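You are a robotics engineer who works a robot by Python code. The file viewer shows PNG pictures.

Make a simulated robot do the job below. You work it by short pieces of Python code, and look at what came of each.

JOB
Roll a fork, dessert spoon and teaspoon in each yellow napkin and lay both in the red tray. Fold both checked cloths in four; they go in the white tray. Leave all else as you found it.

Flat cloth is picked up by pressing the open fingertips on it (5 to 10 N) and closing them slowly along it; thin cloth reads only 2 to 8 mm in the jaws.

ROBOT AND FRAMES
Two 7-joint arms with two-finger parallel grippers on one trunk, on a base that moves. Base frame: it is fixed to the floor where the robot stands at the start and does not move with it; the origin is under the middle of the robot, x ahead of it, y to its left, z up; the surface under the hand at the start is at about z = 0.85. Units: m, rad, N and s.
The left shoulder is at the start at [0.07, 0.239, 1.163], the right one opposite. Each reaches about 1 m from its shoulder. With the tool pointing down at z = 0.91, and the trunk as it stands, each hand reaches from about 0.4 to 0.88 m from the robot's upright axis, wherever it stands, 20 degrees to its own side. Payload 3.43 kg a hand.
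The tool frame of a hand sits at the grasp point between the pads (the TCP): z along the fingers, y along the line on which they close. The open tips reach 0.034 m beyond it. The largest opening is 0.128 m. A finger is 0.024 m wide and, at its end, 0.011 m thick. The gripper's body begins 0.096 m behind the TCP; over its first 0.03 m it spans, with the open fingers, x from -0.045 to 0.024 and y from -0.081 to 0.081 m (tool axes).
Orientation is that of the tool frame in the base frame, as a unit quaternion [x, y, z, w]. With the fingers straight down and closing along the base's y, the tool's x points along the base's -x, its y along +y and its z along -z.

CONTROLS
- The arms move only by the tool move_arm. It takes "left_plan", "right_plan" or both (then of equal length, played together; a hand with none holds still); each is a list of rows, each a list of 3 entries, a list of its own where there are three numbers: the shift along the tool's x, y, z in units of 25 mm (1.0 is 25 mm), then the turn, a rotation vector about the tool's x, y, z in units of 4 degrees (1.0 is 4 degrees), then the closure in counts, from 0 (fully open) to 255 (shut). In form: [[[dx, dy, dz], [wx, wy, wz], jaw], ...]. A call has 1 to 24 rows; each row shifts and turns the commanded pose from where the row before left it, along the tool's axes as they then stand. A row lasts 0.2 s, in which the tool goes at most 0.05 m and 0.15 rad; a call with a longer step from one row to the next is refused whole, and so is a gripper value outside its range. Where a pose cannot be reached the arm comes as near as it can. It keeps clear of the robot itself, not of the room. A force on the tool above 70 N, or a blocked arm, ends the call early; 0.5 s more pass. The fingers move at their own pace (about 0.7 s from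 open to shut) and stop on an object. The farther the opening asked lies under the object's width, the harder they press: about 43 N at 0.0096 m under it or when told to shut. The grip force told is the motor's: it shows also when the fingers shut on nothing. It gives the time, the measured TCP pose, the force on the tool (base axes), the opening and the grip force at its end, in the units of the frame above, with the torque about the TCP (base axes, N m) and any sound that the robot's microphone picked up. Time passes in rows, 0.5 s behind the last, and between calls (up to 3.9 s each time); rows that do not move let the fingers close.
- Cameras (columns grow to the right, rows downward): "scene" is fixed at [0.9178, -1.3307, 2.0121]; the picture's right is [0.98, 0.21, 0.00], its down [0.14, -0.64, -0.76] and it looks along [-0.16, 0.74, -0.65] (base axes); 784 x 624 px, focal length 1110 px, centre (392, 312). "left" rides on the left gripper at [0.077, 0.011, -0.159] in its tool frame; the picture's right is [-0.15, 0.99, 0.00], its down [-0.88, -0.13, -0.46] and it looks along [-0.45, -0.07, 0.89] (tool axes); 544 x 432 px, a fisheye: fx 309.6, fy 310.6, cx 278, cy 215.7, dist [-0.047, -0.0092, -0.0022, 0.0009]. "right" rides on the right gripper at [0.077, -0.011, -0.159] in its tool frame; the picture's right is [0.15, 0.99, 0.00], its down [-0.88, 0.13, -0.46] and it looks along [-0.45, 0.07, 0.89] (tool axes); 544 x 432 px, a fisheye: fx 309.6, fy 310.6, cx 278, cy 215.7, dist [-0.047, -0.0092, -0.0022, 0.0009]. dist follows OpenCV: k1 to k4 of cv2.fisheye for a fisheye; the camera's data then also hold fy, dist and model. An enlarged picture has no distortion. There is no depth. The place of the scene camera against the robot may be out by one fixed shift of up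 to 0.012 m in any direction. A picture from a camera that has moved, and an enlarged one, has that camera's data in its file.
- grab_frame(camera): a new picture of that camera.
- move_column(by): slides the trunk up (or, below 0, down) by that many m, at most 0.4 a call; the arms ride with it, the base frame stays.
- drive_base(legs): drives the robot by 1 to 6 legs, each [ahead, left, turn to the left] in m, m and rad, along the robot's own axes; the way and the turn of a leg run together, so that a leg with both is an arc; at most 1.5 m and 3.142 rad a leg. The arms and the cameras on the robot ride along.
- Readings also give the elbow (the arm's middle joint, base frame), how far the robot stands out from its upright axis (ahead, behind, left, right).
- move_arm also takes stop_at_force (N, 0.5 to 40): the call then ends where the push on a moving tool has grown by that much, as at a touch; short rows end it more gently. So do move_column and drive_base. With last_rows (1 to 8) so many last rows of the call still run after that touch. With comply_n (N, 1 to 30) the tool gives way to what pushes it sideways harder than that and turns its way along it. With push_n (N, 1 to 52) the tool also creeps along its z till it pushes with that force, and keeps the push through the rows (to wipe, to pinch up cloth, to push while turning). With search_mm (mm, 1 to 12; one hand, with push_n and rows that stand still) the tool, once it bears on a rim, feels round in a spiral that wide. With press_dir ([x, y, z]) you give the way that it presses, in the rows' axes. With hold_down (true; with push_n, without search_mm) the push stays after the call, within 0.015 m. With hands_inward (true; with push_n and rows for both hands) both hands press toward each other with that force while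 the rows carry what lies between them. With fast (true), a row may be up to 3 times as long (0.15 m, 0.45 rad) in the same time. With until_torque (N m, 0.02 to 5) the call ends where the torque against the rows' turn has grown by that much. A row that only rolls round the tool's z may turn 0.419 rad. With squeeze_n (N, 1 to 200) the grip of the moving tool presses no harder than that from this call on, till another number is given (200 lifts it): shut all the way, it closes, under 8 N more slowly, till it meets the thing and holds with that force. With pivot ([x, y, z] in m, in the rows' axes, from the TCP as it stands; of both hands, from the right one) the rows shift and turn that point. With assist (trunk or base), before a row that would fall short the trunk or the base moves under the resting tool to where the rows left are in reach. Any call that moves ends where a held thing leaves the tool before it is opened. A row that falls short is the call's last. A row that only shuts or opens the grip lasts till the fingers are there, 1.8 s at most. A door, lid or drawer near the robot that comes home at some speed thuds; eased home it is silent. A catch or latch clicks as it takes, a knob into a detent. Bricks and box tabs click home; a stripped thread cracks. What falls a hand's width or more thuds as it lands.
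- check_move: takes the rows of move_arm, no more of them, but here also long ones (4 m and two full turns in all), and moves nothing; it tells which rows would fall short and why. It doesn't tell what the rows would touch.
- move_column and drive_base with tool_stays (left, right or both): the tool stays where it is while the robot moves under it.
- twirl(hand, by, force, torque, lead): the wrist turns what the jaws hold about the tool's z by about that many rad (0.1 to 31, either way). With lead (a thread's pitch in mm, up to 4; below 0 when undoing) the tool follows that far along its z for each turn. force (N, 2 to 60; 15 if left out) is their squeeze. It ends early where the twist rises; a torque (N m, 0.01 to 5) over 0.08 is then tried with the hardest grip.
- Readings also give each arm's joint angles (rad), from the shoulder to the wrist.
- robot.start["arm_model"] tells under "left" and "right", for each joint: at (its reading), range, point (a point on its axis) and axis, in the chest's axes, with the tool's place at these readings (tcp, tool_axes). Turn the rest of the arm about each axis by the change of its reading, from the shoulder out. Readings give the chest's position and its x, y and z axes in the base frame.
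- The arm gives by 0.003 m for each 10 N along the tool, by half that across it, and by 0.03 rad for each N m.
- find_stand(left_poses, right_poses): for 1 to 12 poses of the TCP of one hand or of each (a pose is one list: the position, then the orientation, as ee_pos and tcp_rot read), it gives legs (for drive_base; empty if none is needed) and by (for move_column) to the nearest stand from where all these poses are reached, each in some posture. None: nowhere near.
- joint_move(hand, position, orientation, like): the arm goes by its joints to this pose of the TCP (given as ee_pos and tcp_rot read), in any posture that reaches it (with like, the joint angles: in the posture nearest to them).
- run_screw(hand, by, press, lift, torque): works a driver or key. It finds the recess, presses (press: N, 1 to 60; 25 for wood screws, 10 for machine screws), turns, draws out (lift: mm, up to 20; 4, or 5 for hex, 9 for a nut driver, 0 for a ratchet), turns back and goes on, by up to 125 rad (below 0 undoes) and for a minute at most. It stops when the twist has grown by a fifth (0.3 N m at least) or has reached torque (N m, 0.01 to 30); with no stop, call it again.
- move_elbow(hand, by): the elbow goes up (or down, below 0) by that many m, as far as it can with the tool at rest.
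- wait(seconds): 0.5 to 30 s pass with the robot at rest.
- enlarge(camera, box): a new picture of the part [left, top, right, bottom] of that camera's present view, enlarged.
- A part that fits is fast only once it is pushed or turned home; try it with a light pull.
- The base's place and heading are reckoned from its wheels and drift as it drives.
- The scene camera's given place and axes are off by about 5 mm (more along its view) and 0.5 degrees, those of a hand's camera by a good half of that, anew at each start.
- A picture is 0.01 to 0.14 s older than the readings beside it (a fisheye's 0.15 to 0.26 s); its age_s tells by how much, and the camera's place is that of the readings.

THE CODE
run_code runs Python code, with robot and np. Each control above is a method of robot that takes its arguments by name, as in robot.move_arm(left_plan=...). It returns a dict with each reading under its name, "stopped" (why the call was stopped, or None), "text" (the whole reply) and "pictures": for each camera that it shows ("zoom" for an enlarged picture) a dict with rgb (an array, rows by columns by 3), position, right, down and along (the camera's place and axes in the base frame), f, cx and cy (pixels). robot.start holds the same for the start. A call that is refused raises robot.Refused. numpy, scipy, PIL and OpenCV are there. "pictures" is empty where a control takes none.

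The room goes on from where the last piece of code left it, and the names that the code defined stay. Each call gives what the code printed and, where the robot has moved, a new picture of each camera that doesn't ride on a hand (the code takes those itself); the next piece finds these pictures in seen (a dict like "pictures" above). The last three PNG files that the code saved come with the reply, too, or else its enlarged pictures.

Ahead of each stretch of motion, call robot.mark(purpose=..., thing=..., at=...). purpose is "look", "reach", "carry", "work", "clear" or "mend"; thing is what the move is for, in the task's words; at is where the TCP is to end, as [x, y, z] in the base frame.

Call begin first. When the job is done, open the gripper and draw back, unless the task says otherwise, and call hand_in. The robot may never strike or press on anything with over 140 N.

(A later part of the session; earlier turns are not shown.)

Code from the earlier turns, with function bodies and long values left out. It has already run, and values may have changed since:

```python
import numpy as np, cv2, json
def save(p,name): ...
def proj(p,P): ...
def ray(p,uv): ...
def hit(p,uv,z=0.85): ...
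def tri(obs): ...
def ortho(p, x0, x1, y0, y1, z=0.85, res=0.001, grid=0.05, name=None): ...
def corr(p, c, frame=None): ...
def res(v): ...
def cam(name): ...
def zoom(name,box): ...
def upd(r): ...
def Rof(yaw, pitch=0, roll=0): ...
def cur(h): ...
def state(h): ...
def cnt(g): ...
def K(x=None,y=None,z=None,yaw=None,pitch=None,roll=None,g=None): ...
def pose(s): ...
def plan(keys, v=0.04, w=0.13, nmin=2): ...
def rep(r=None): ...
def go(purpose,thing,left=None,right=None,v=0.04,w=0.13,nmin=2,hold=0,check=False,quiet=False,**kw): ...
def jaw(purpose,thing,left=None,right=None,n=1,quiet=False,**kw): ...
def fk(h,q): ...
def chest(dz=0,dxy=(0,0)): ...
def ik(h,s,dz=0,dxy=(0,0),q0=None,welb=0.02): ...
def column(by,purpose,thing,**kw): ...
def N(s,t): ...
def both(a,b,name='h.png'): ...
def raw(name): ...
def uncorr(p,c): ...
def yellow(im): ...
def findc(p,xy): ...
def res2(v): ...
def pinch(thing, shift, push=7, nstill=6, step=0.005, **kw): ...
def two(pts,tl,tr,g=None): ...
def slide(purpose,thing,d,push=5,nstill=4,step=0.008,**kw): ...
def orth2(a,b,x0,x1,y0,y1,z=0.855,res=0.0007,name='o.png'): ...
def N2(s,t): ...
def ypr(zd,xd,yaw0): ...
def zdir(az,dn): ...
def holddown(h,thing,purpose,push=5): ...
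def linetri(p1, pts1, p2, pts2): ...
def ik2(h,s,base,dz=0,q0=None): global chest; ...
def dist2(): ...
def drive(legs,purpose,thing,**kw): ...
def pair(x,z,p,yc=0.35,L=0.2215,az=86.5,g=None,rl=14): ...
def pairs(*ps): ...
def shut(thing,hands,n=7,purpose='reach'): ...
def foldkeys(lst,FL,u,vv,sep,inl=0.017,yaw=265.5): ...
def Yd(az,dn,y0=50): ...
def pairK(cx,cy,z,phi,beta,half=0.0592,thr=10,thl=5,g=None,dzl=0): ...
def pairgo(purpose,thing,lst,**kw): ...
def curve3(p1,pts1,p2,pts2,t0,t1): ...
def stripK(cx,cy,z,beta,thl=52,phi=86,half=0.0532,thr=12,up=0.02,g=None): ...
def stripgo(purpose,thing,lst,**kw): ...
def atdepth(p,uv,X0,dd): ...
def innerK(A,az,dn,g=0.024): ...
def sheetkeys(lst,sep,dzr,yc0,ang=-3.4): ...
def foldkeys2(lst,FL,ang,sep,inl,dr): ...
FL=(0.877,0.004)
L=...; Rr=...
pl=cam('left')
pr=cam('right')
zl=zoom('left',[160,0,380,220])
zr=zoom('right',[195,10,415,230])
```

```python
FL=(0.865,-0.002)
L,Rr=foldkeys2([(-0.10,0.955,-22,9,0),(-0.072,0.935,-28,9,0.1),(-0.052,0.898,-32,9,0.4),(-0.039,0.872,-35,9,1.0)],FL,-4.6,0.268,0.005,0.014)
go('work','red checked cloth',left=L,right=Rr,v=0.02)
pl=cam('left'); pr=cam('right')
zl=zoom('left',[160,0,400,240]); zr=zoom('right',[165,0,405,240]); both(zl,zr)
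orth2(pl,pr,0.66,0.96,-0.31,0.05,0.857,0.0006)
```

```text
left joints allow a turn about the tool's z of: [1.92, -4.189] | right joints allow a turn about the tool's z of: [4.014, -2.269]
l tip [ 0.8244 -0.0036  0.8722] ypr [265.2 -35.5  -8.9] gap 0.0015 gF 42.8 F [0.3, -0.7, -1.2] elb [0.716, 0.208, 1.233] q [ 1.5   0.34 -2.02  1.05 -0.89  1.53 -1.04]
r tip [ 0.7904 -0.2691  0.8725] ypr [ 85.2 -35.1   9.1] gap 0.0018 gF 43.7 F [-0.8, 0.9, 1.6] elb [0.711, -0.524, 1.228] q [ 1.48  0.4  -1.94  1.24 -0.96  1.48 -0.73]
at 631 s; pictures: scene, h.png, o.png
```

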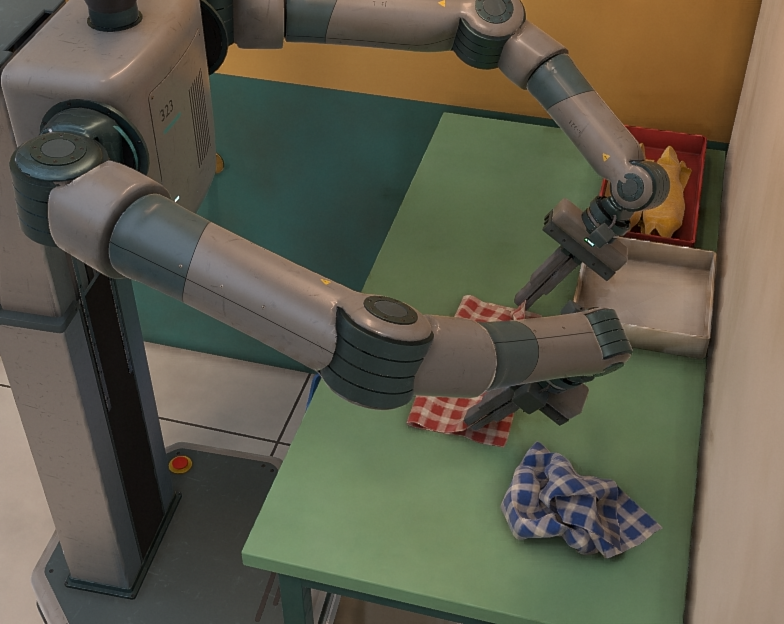

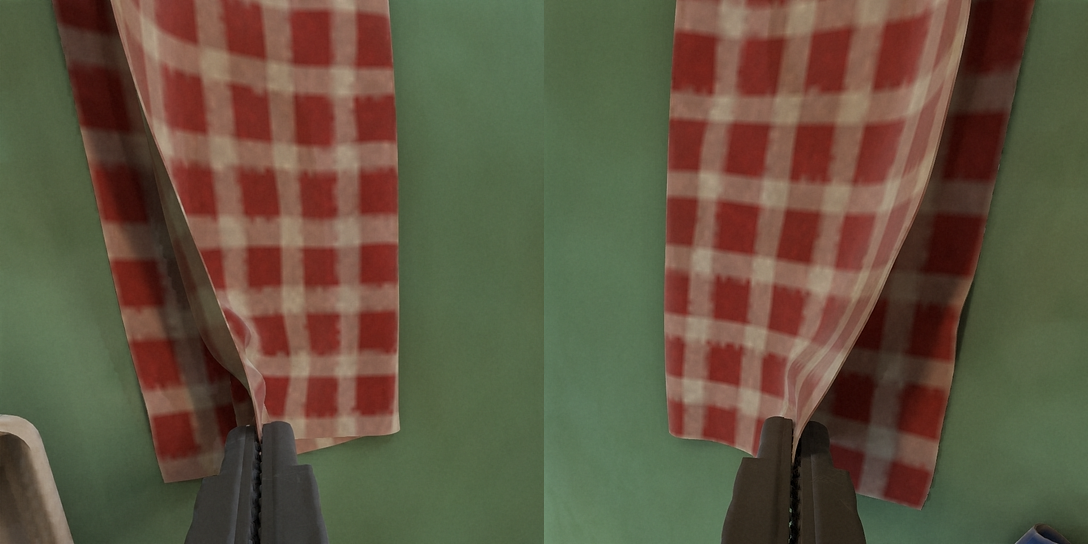

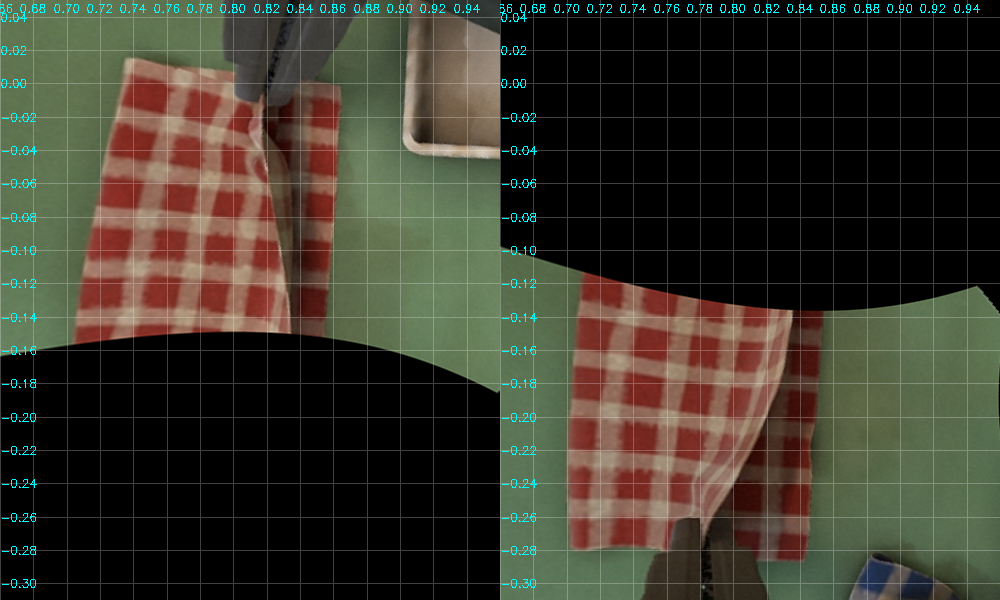

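```python
jaw('clear','red checked cloth',left=0.014,right=0.014,n=2,quiet=True)
L=[K(0.845,0.0,0.876,265.4,-35,-9,0.016),K(0.858,0.004,0.915,272,-28,-9,0.022),K(0.865,-0.04,0.965,315,-14,-5,0.035),K(0.86,-0.125,0.95,354,-7,-1,0.05)]
Rr=[K(0.822,-0.277,0.876,85.4,-35,9,0.016),K(0.842,-0.284,0.915,80,-28,9,0.022),K(0.79,-0.23,0.965,40,-3,6,0.035),K(0.725,-0.14,0.95,-5,11,0,0.05)]
go('reach','red checked cloth',left=L,right=Rr,v=0.028)
pl=cam('left'); pr=cam('right'); both(pl,pr)
orth2(pl,pr,0.66,0.96,-0.31,0.05,0.856,0.0006)
```

```text
left joints allow a turn about the tool's z of: [4.014, -2.269] | right joints allow a turn about the tool's z of: [1.047, -5.061]
l tip [ 0.8604 -0.1253  0.9502] ypr [354.1  -6.7  -1. ] gap 0.0512 gF 0.0 F [-0.1, -0.1, -0.1] elb [0.72, 0.127, 1.382] q [ 1.86  0.14 -2.23  1.44 -1.02  1.08  0.92]
r tip [ 0.7245 -0.1404  0.9509] ypr [-4.8 11.2  0.1] gap 0.0505 gF 0.1 F [0.1, -0.4, 1.1] elb [0.71, -0.406, 1.424] q [ 1.96  0.11 -2.18  2.11 -1.71  0.97  2.08]
at 636 s; pictures: scene, h.png, o.png
```

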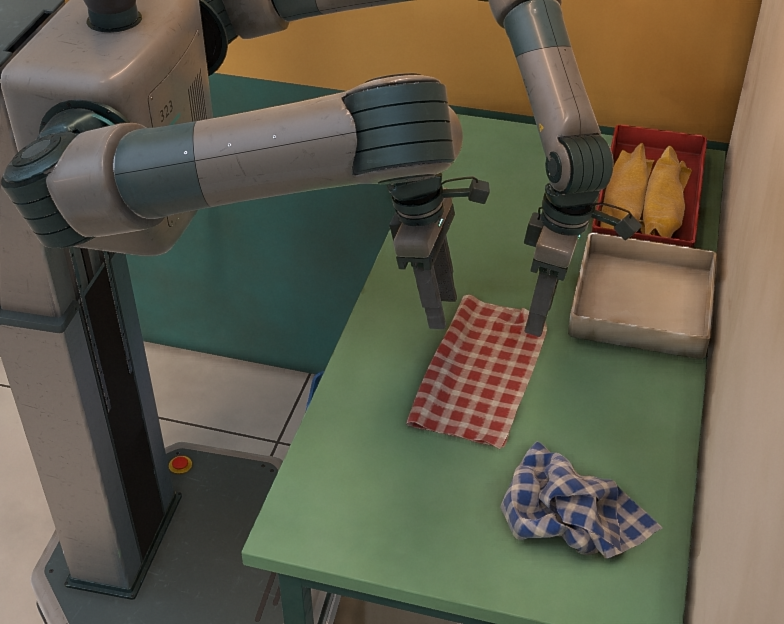

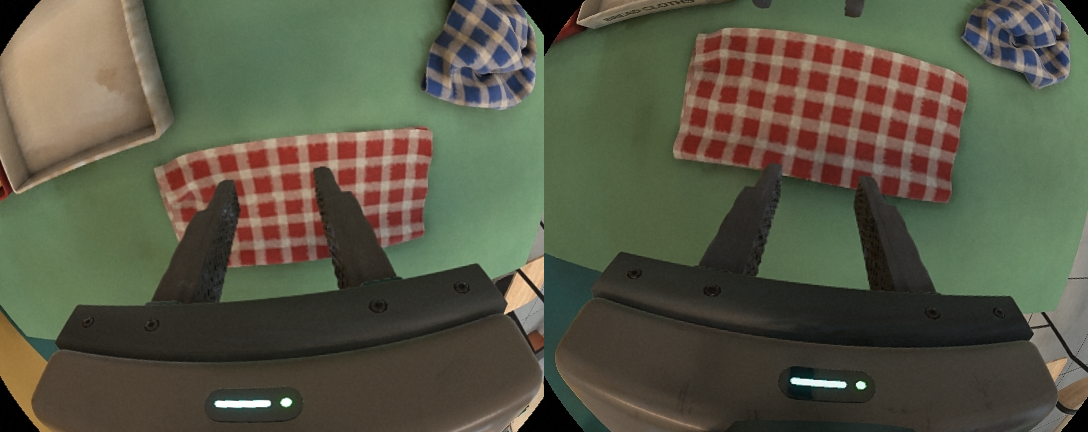

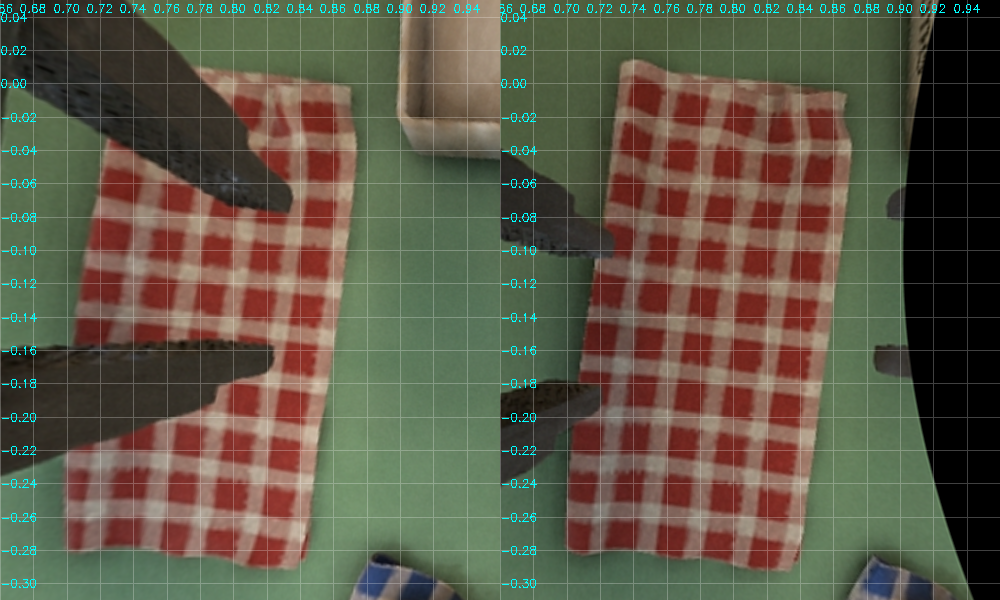

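```python
Rr=[K(0.7245,-0.137,0.89,-6,10,0,0.06),K(0.7245,-0.1355,0.860,-6,9,0,0.06)]
L=[K(0.845,-0.142,0.89,354,-4,0,0.06),K(0.842,-0.1465,0.859,354,-3,0,0.06)]
go('reach','red checked cloth',left=L,right=Rr,check=True,v=0.025)
go('reach','red checked cloth',left=L,right=Rr,v=0.025,quiet=True)
pinch('red checked cloth',{'left':(0,0),'right':(0,0)},push=8,nstill=6,step=0.005)
pr=cam('right'); pl=cam('left'); both(pl,pr,'z1.png')
zl=zoom('left',[190,120,350,240]); zr=zoom('right',[200,0,380,180]); both(zl,zr,'z2.png')
```

```text
5 rows; every row is in reach
left joints allow a turn about the tool's z of: [4.014, -2.094] | right joints allow a turn about the tool's z of: [1.396, -5.236]
l tip [ 0.841  -0.1475  0.852 ] ypr [ 3.539e+02 -3.000e+00 -3.000e-01] gap 0.005 gF 10.3 F [-0.2, -1.0, 8.2] elb [0.733, 0.111, 1.309] q [ 1.69  0.1  -2.21  1.47 -1.3   0.98  1.12]
r tip [ 0.7265 -0.1358  0.853 ] ypr [-5.9  8.8  0.1] gap 0.002 gF 7.5 F [-0.6, 0.3, 7.9] elb [0.733, -0.4, 1.327] q [ 1.73  0.09 -2.22  1.99 -1.87  0.98  2.09]
at 668 s; pictures: scene, z1.png, z2.png
```

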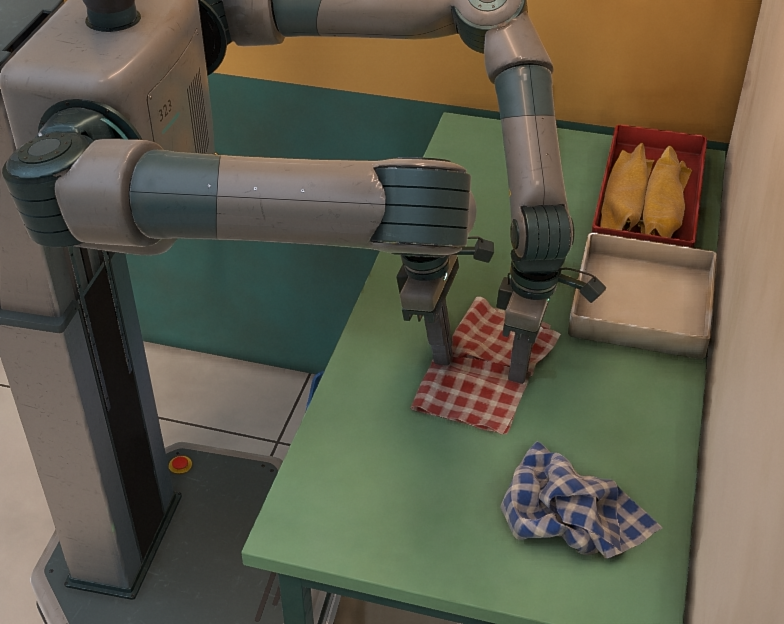

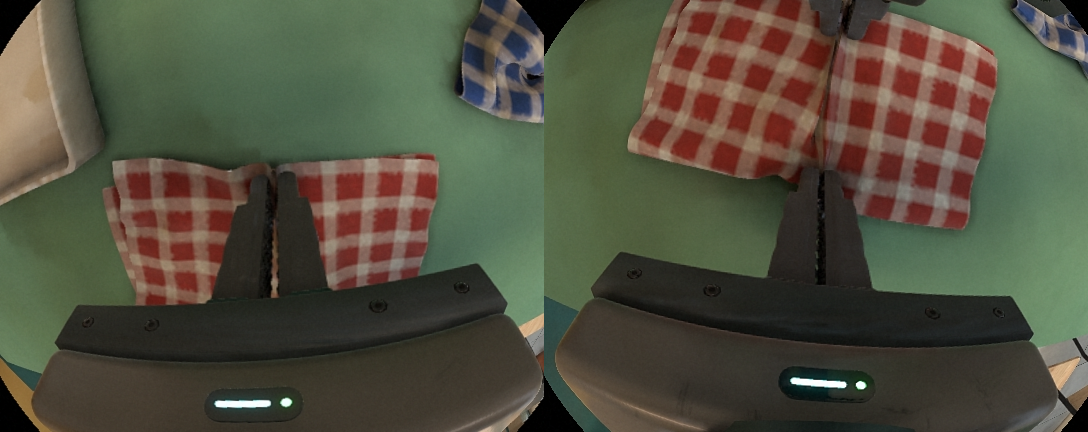

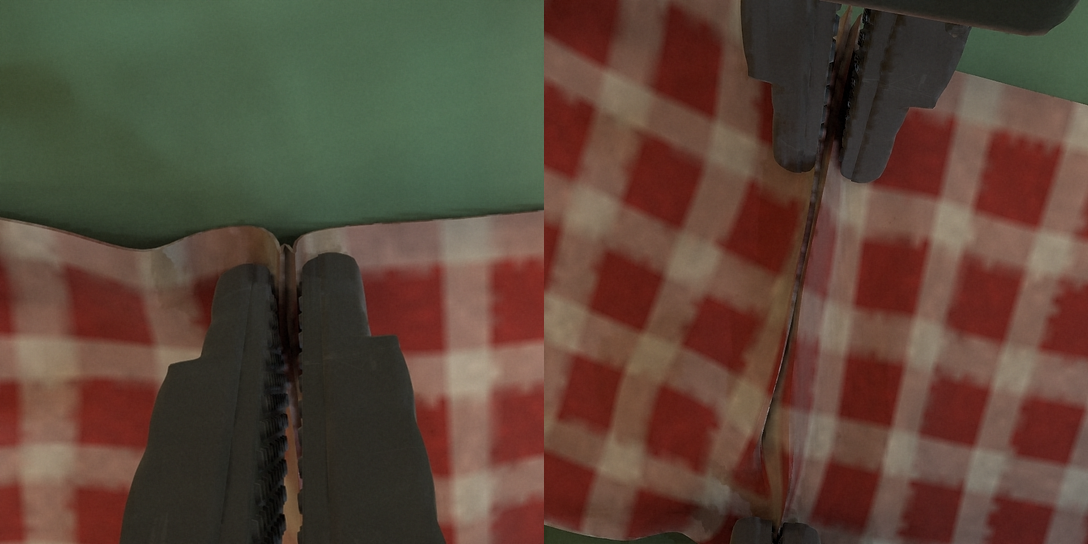

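```python
go('work','red checked cloth',left=[K(0.841,-0.147,0.892,354,-3,0)],right=[K(0.7262,-0.1357,0.892,-6,9,0)],v=0.012)
pr=cam('right'); pl=cam('left'); both(pl,pr,'z1.png')
zl=zoom('left',[170,100,370,260]); zr=zoom('right',[180,10,400,230]); both(zl,zr,'z2.png')
zs=zoom('scene',[400,280,570,440]); save(zs,'z3.png')
```

```text
left joints allow a turn about the tool's z of: [4.014, -2.094] | right joints allow a turn about the tool's z of: [1.047, -5.236]
l tip [ 0.8406 -0.1463  0.8888] ypr [ 3.54e+02 -3.30e+00  3.00e-01] gap 0.005 gF 10.2 F [-0.3, -0.1, 0.0] elb [0.73, 0.117, 1.334] q [ 1.74  0.12 -2.18  1.5  -1.26  1.03  1.12]
r tip [ 0.726  -0.1354  0.8898] ypr [-5.9  8.9  0.2] gap 0.002 gF 7.4 F [0.8, -0.3, 0.3] elb [0.729, -0.408, 1.354] q [ 1.79  0.12 -2.17  2.03 -1.8   1.01  2.07]
at 669 s; pictures: scene, z1.png, z2.png, z3.png
```

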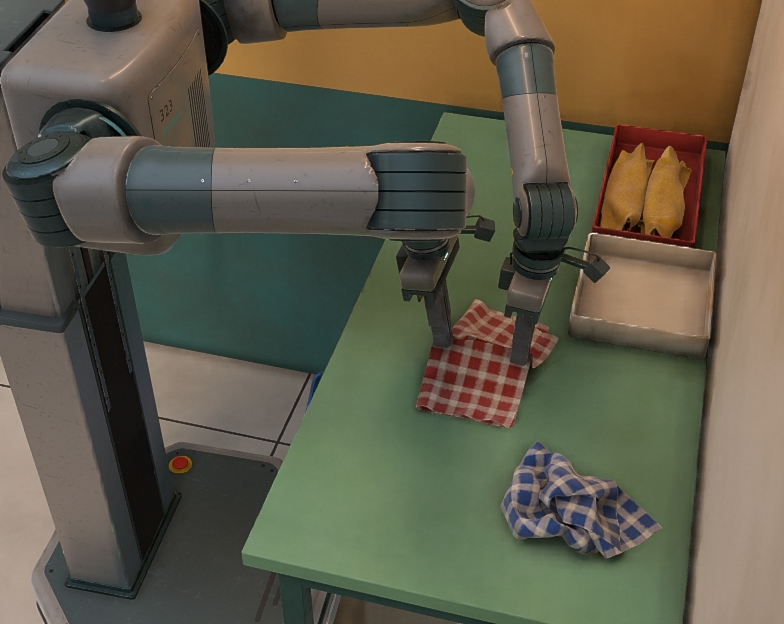

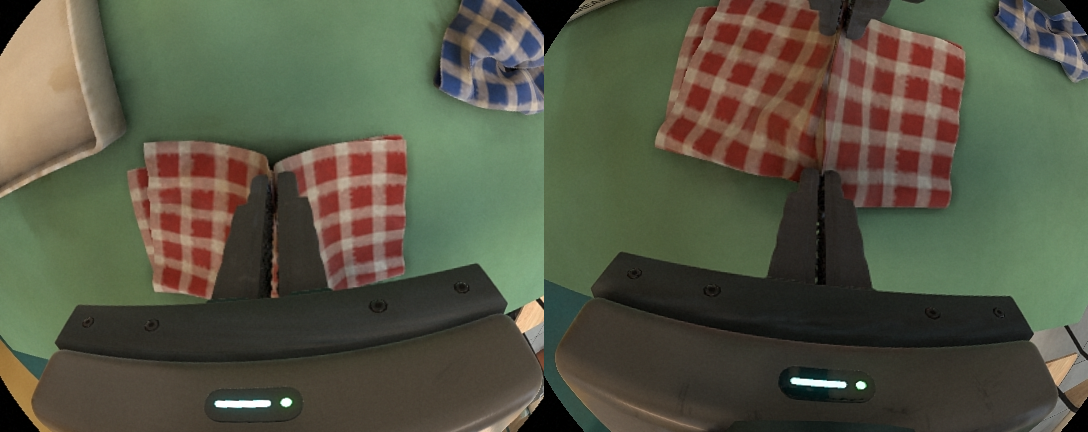

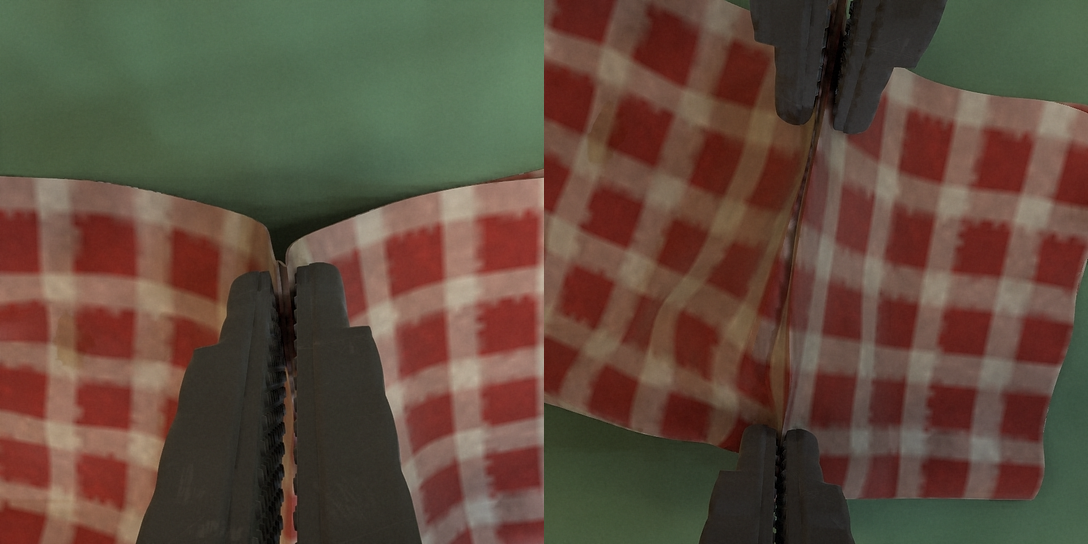

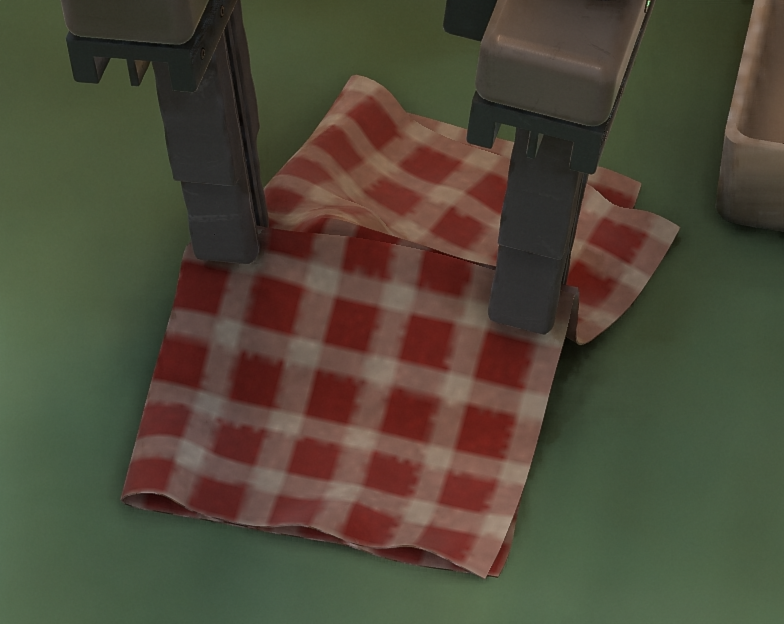

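```python
go('mend','red checked cloth',left=[K(0.841,-0.147,0.857,354,-3,0)],right=[K(0.7262,-0.1357,0.859,-6,9,0)],v=0.015,quiet=True)
vv=np.array([np.sin(np.radians(6)),np.cos(np.radians(6))]); c=np.array([0.7275,-0.1357])
a=c+0.003*vv; b=c+0.0105*vv
go('mend','red checked cloth',right=[K(a[0],a[1],0.866,-6,8,-1,0.012),K(b[0],b[1],0.872,-6,7,-2,0.027),K(b[0],b[1],0.860,-6,7,-2,0.027)],nmin=7,hold=1)
pr=cam('right'); pl=cam('left'); both(pl,pr,'z1.png')
zr=zoom('right',[190,100,370,260]); save(zr,'z2.png')
```

```text
right joints allow a turn about the tool's z of: [1.047, -5.061]
l tip [ 0.8411 -0.1463  0.8573] ypr [354.   -2.8   0. ] gap 0.005 gF 10.5 F [-0.3, 0.2, 2.2] elb [0.732, 0.113, 1.313] q [ 1.7   0.11 -2.2   1.48 -1.31  0.99  1.13]
r tip [ 0.7289 -0.1252  0.8603] ypr [-6.   7.  -2.1] gap 0.026 gF 0.1 F [0.4, 0.0, 0.6] elb [0.733, -0.385, 1.331] q [ 1.74  0.06 -2.19  1.94 -1.76  1.01  2.02]
at 672 s; pictures: scene, z1.png, z2.png
```

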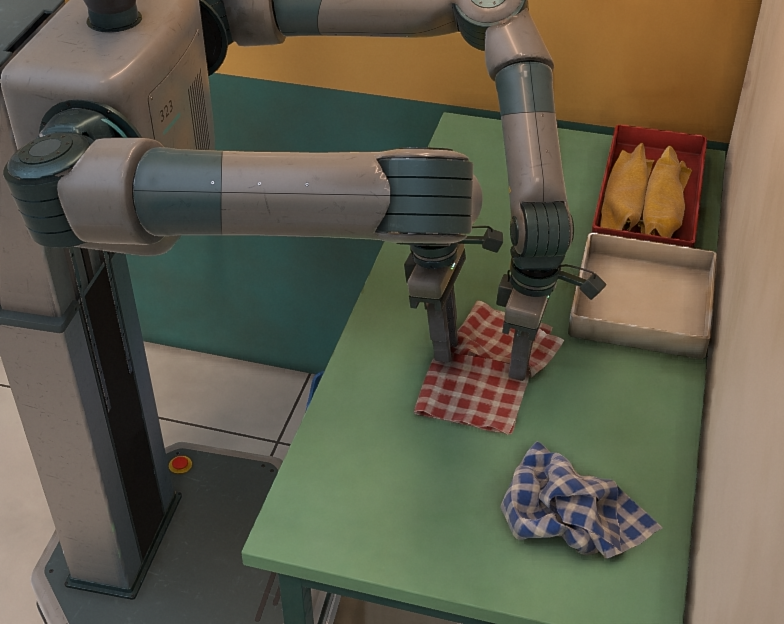

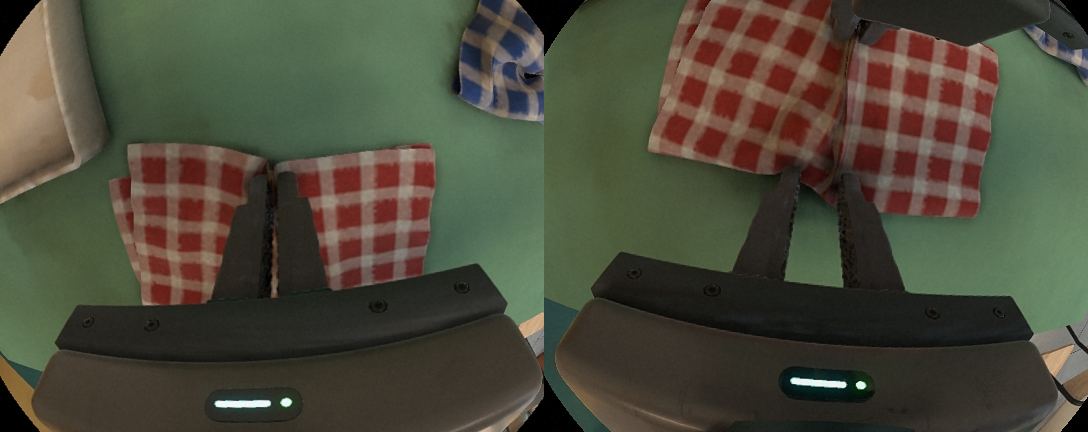

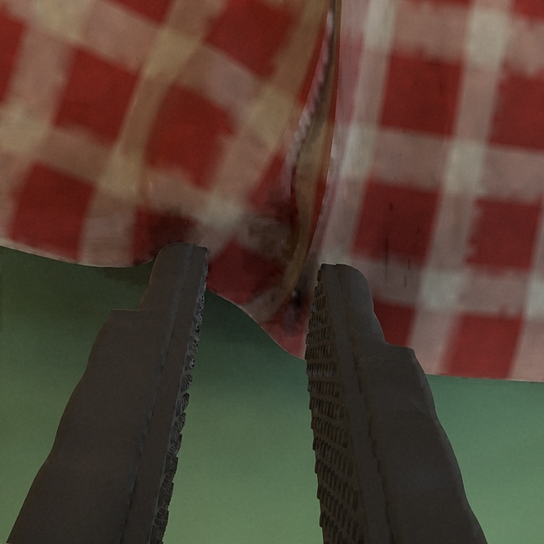

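```python
def tiltY(yaw,th,rl,y0):
    a=np.radians(yaw); e=np.array([np.cos(a),np.sin(a),0]); v_=np.array([-np.sin(a),np.cos(a),0])
    z_=np.array([0,0,-1.])+np.tan(np.radians(th))*e+np.tan(np.radians(rl))*v_
    return ypr(z_,e,y0)
Y=tiltY(-16,12,-1.5,0); print(Y)
Rr=[K(0.735,-0.1255,0.869,-11,10,-3,0.027),K(0.7425,-0.1265,0.868,*Y,0.027),K(0.7425,-0.1265,0.860,*Y,0.027)]
L=[K(0.841,-0.147,0.857,354,-6,0),K(0.841,-0.147,0.858,354,-9,0),K(0.841,-0.147,0.858,354,-9,0)]
go('mend','red checked cloth',left=L,right=Rr,check=True,nmin=5)
go('mend','red checked cloth',left=L,right=Rr,nmin=5)
zr=zoom('right',[190,100,370,260]); save(zr,'z2.png')
```

```text
[np.float64(-15.383550688744844), np.float64(11.150333827182195), np.float64(-4.697948966307666)]
5 rows; every row is in reach
left joints allow a turn about the tool's z of: [4.014, -2.269] | right joints allow a turn about the tool's z of: [0.873, -5.236]
l tip [ 0.8415 -0.1468  0.8581] ypr [354.  -9.   0.] gap 0.005 gF 9.9 F [-0.5, 0.0, 2.2] elb [0.7331, 0.11, 1.294] q [ 1.65  0.1  -2.15  1.36 -1.19  1.1   0.99]
r tip [ 0.7425 -0.1267  0.8597] ypr [-15.4  10.9  -4.5] gap 0.026 gF 0.1 F [0.9, -0.8, 1.0] elb [0.732, -0.371, 1.332] q [ 1.74  0.03 -2.21  1.93 -1.81  1.06  2.24]
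at 674 s; pictures: scene, z2.png
```

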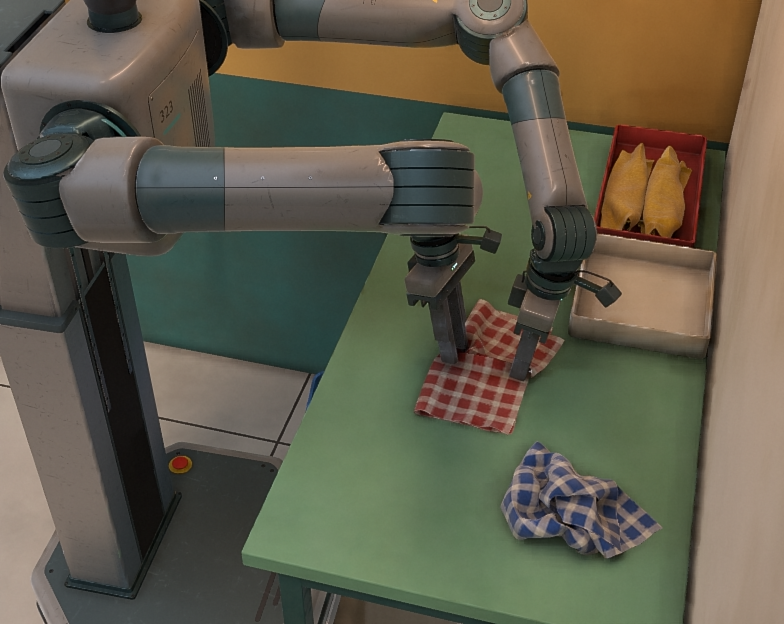

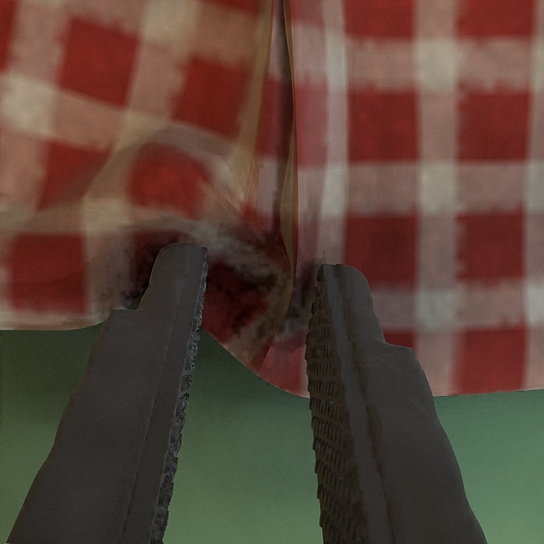

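```python
pinch('red checked cloth',{'right':(-0.003,-0.011)},push=7,nstill=7,step=0.004)
pr=cam('right'); pl=cam('left'); both(pl,pr,'z1.png')
orth2(pl,pr,0.66,0.96,-0.29,0.01,0.856,0.0006)
```

```text
right joints allow a turn about the tool's z of: [1.222, -5.236]
l tip [ 0.8411 -0.1467  0.8579] ypr [354.  -9.   0.] gap 0.005 gF 10.3 F [-0.8, 0.1, 2.3] elb [0.733, 0.11, 1.293] q [ 1.65  0.1  -2.15  1.36 -1.19  1.1   0.99]
r tip [ 0.7409 -0.1366  0.8538] ypr [-15.2  11.   -4.3] gap 0.0041 gF 7.9 F [1.7, 1.9, 6.2] elb [0.733, -0.38, 1.327] q [ 1.73  0.05 -2.22  1.94 -1.84  1.06  2.25]
at 677 s; pictures: scene, z1.png, o.png
```

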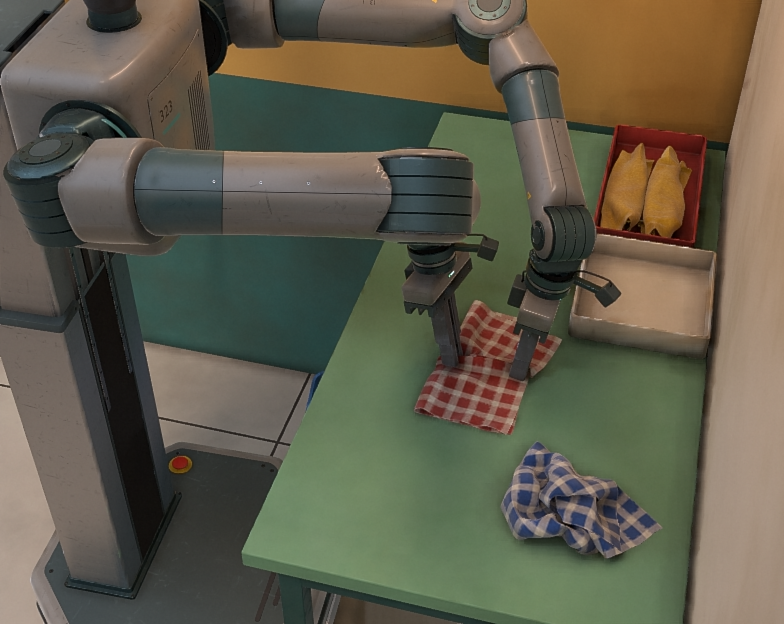

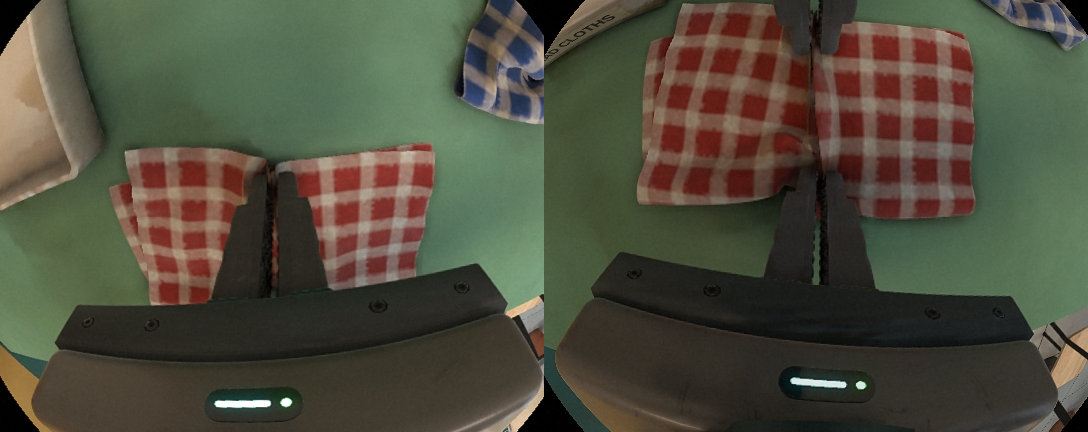

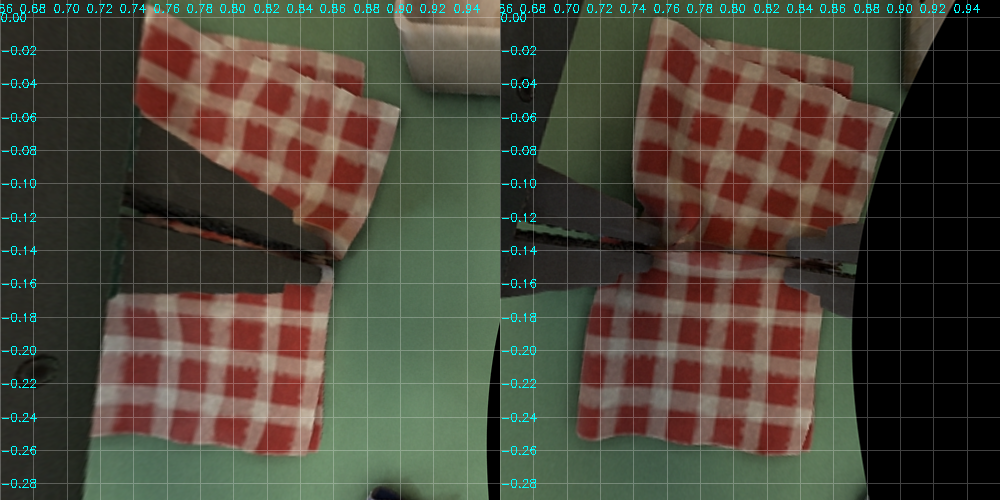

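```python
lst=[dict(cx=0.791,cy=-0.1417,z=0.90,phi=-5.8,beta=0,half=0.0503,thr=11,thl=9),dict(cx=0.791,cy=-0.14,z=0.97,phi=-3,beta=0,half=0.0503,thr=12,thl=8),dict(cx=0.80,cy=-0.125,z=1.02,phi=25,beta=0,half=0.0503,thr=12,thl=8)]
pairgo('work','red checked cloth',lst,check=True,v=0.025)
pairgo('work','red checked cloth',lst,v=0.025,hold=2)
pr=cam('right'); pl=cam('left'); both(pl,pr)
zs=zoom('scene',[430,240,580,390]); save(zs,'z1.png')
```

```text
10 rows; every row is in reach
left joints allow a turn about the tool's z of: [4.538, -1.745] | right joints allow a turn about the tool's z of: [1.571, -4.189]
l tip [ 0.8463 -0.1037  1.0195] ypr [384.6  -7.4  -3.3] gap 0.005 gF 10.2 F [-0.4, -0.8, 0.1] elb [0.703, 0.175, 1.415] q [ 1.94  0.26 -2.13  1.54 -1.01  1.16  1.46]
r tip [ 0.7547 -0.1464  1.0184] ypr [24.2 11.2  4.8] gap 0.002 gF 42.7 F [-0.3, -0.3, 0.5] elb [0.694, -0.467, 1.444] q [ 2.01  0.26 -2.06  2.09 -1.59  1.    1.37]
at 680 s; pictures: scene, h.png, z1.png
```

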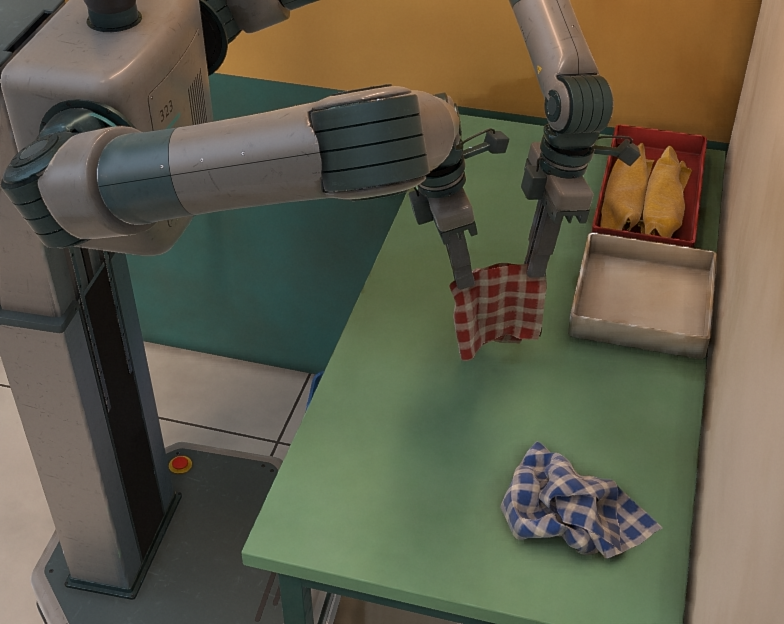

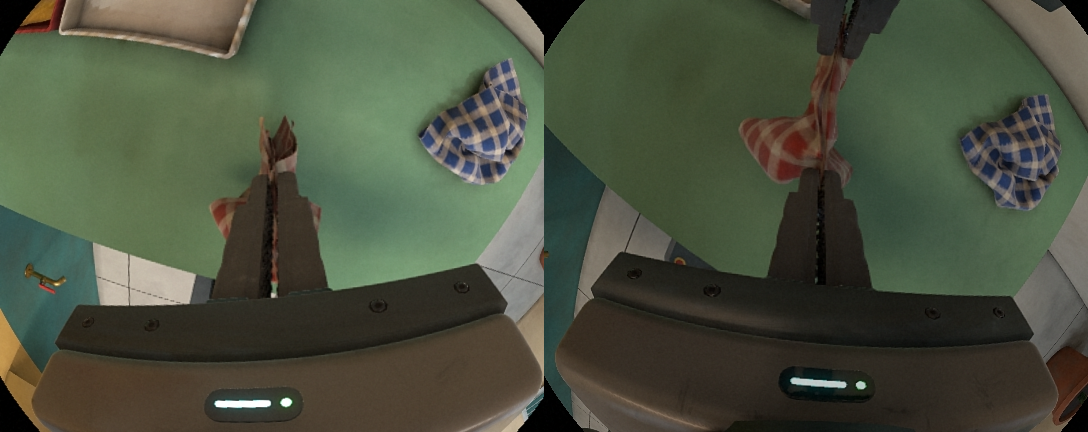

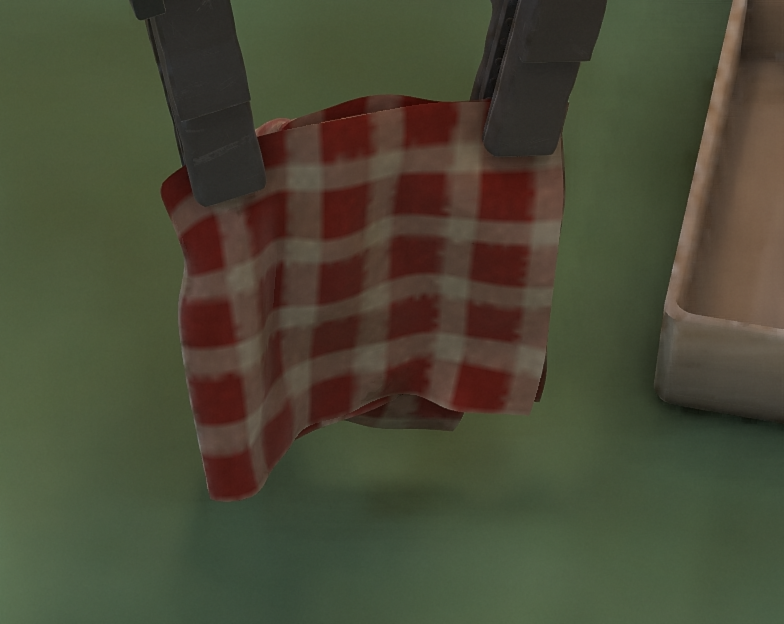

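```python
def PK(cx,cy,z,phi,beta,half=0.0505,thr=12,thl=8,g=None): return dict(cx=cx,cy=cy,z=z,phi=phi,beta=beta,half=half,thr=thr,thl=thl,g=g)
lst=[PK(0.82,-0.03,1.02,58,0),PK(0.85,0.065,1.0,84,0),PK(0.90,0.071,0.985,86,2),PK(0.96,0.068,0.975,86,6),PK(1.0,0.065,0.945,86,10)]
pairgo('carry','red checked cloth',lst,check=True,v=0.03)
pairgo('carry','red checked cloth',lst,v=0.03)
pr=cam('right'); pl=cam('left'); both(pl,pr)
zs=zoom('scene',[555,200,725,360]); save(zs,'z1.png')
```

```text
15 rows; every row is in reach
left joints allow a turn about the tool's z of: [5.061, -1.047] | right joints allow a turn about the tool's z of: [3.665, -2.443]
l tip [1.0027 0.1153 0.9446] ypr [445.9   9.3  -8.6] gap 0.0048 gF 10.0 F [-0.1, 0.1, 0.3] elb [0.673, 0.308, 1.322] q [ 1.74  0.59 -2.09  1.28 -1.27  0.99  2.07]
r tip [0.9953 0.015  0.9435] ypr [86.3 10.6 11.1] gap 0.002 gF 42.9 F [0.6, 0.2, 1.1] elb [0.725, -0.291, 1.274] q [ 1.59 -0.15 -1.88  0.84 -1.39  1.08 -0.55]
at 685 s; pictures: scene, h.png, z1.png
```

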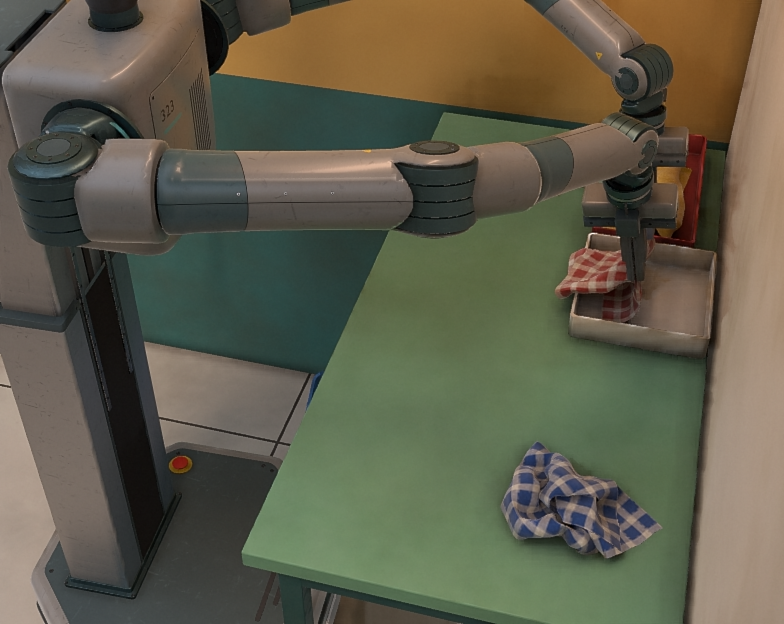

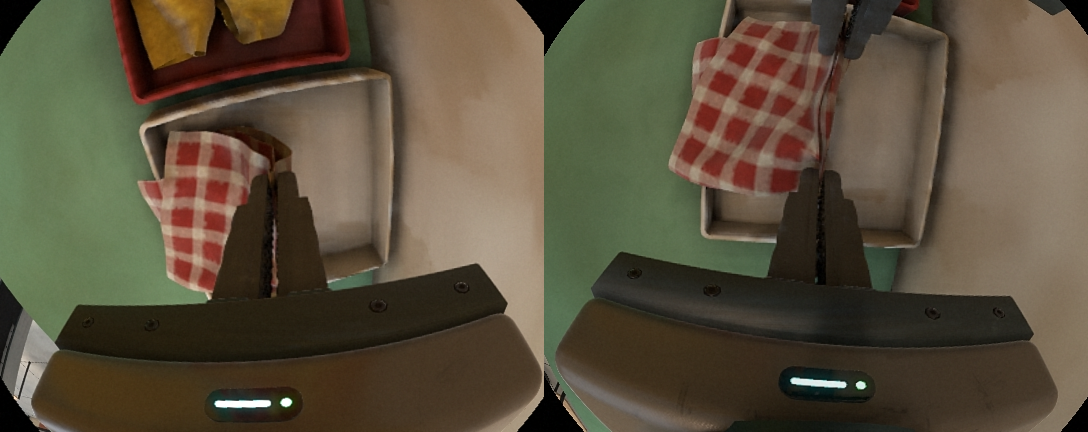

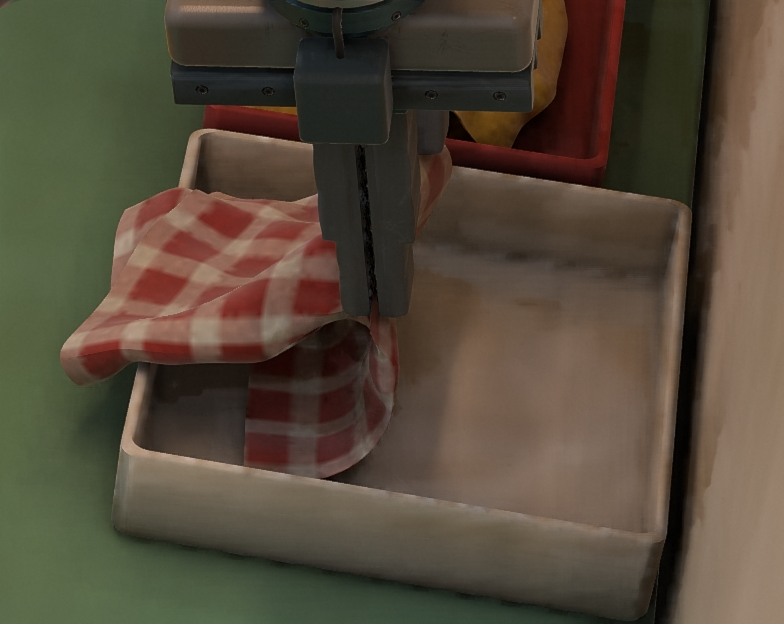

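```python
lst=[PK(1.035,0.0625,0.915,86,17),PK(1.062,0.0605,0.888,86,22),PK(1.070,0.060,0.874,86,24)]
pairgo('carry','red checked cloth',lst,check=True,v=0.018)
pairgo('carry','red checked cloth',lst,v=0.018)
pr=cam('right'); pl=cam('left'); both(pl,pr)
zs=zoom('scene',[555,220,725,360]); save(zs,'z1.png')
orth2(pl,pr,0.88,1.15,-0.08,0.2,0.862,0.00055)
```

```text
7 rows; every row is in reach
left joints allow a turn about the tool's z of: [5.061, -1.047] | right joints allow a turn about the tool's z of: [3.491, -2.269]
l tip [1.0737 0.1102 0.8737] ypr [446.5  23.4  -9.8] gap 0.0048 gF 8.8 F [-0.1, -0.7, 0.8] elb [0.687, 0.286, 1.269] q [ 1.59  0.53 -2.11  1.15 -1.43  0.66  2.09]
r tip [1.0674 0.0089 0.8741] ypr [86.2 24.7 10.4] gap 0.002 gF 42.9 F [0.8, -0.2, 2.3] elb [0.712, -0.261, 1.218] q [ 1.45 -0.22 -1.99  0.63 -1.57  0.83 -0.57]
at 687 s; pictures: scene, h.png, z1.png, o.png
```

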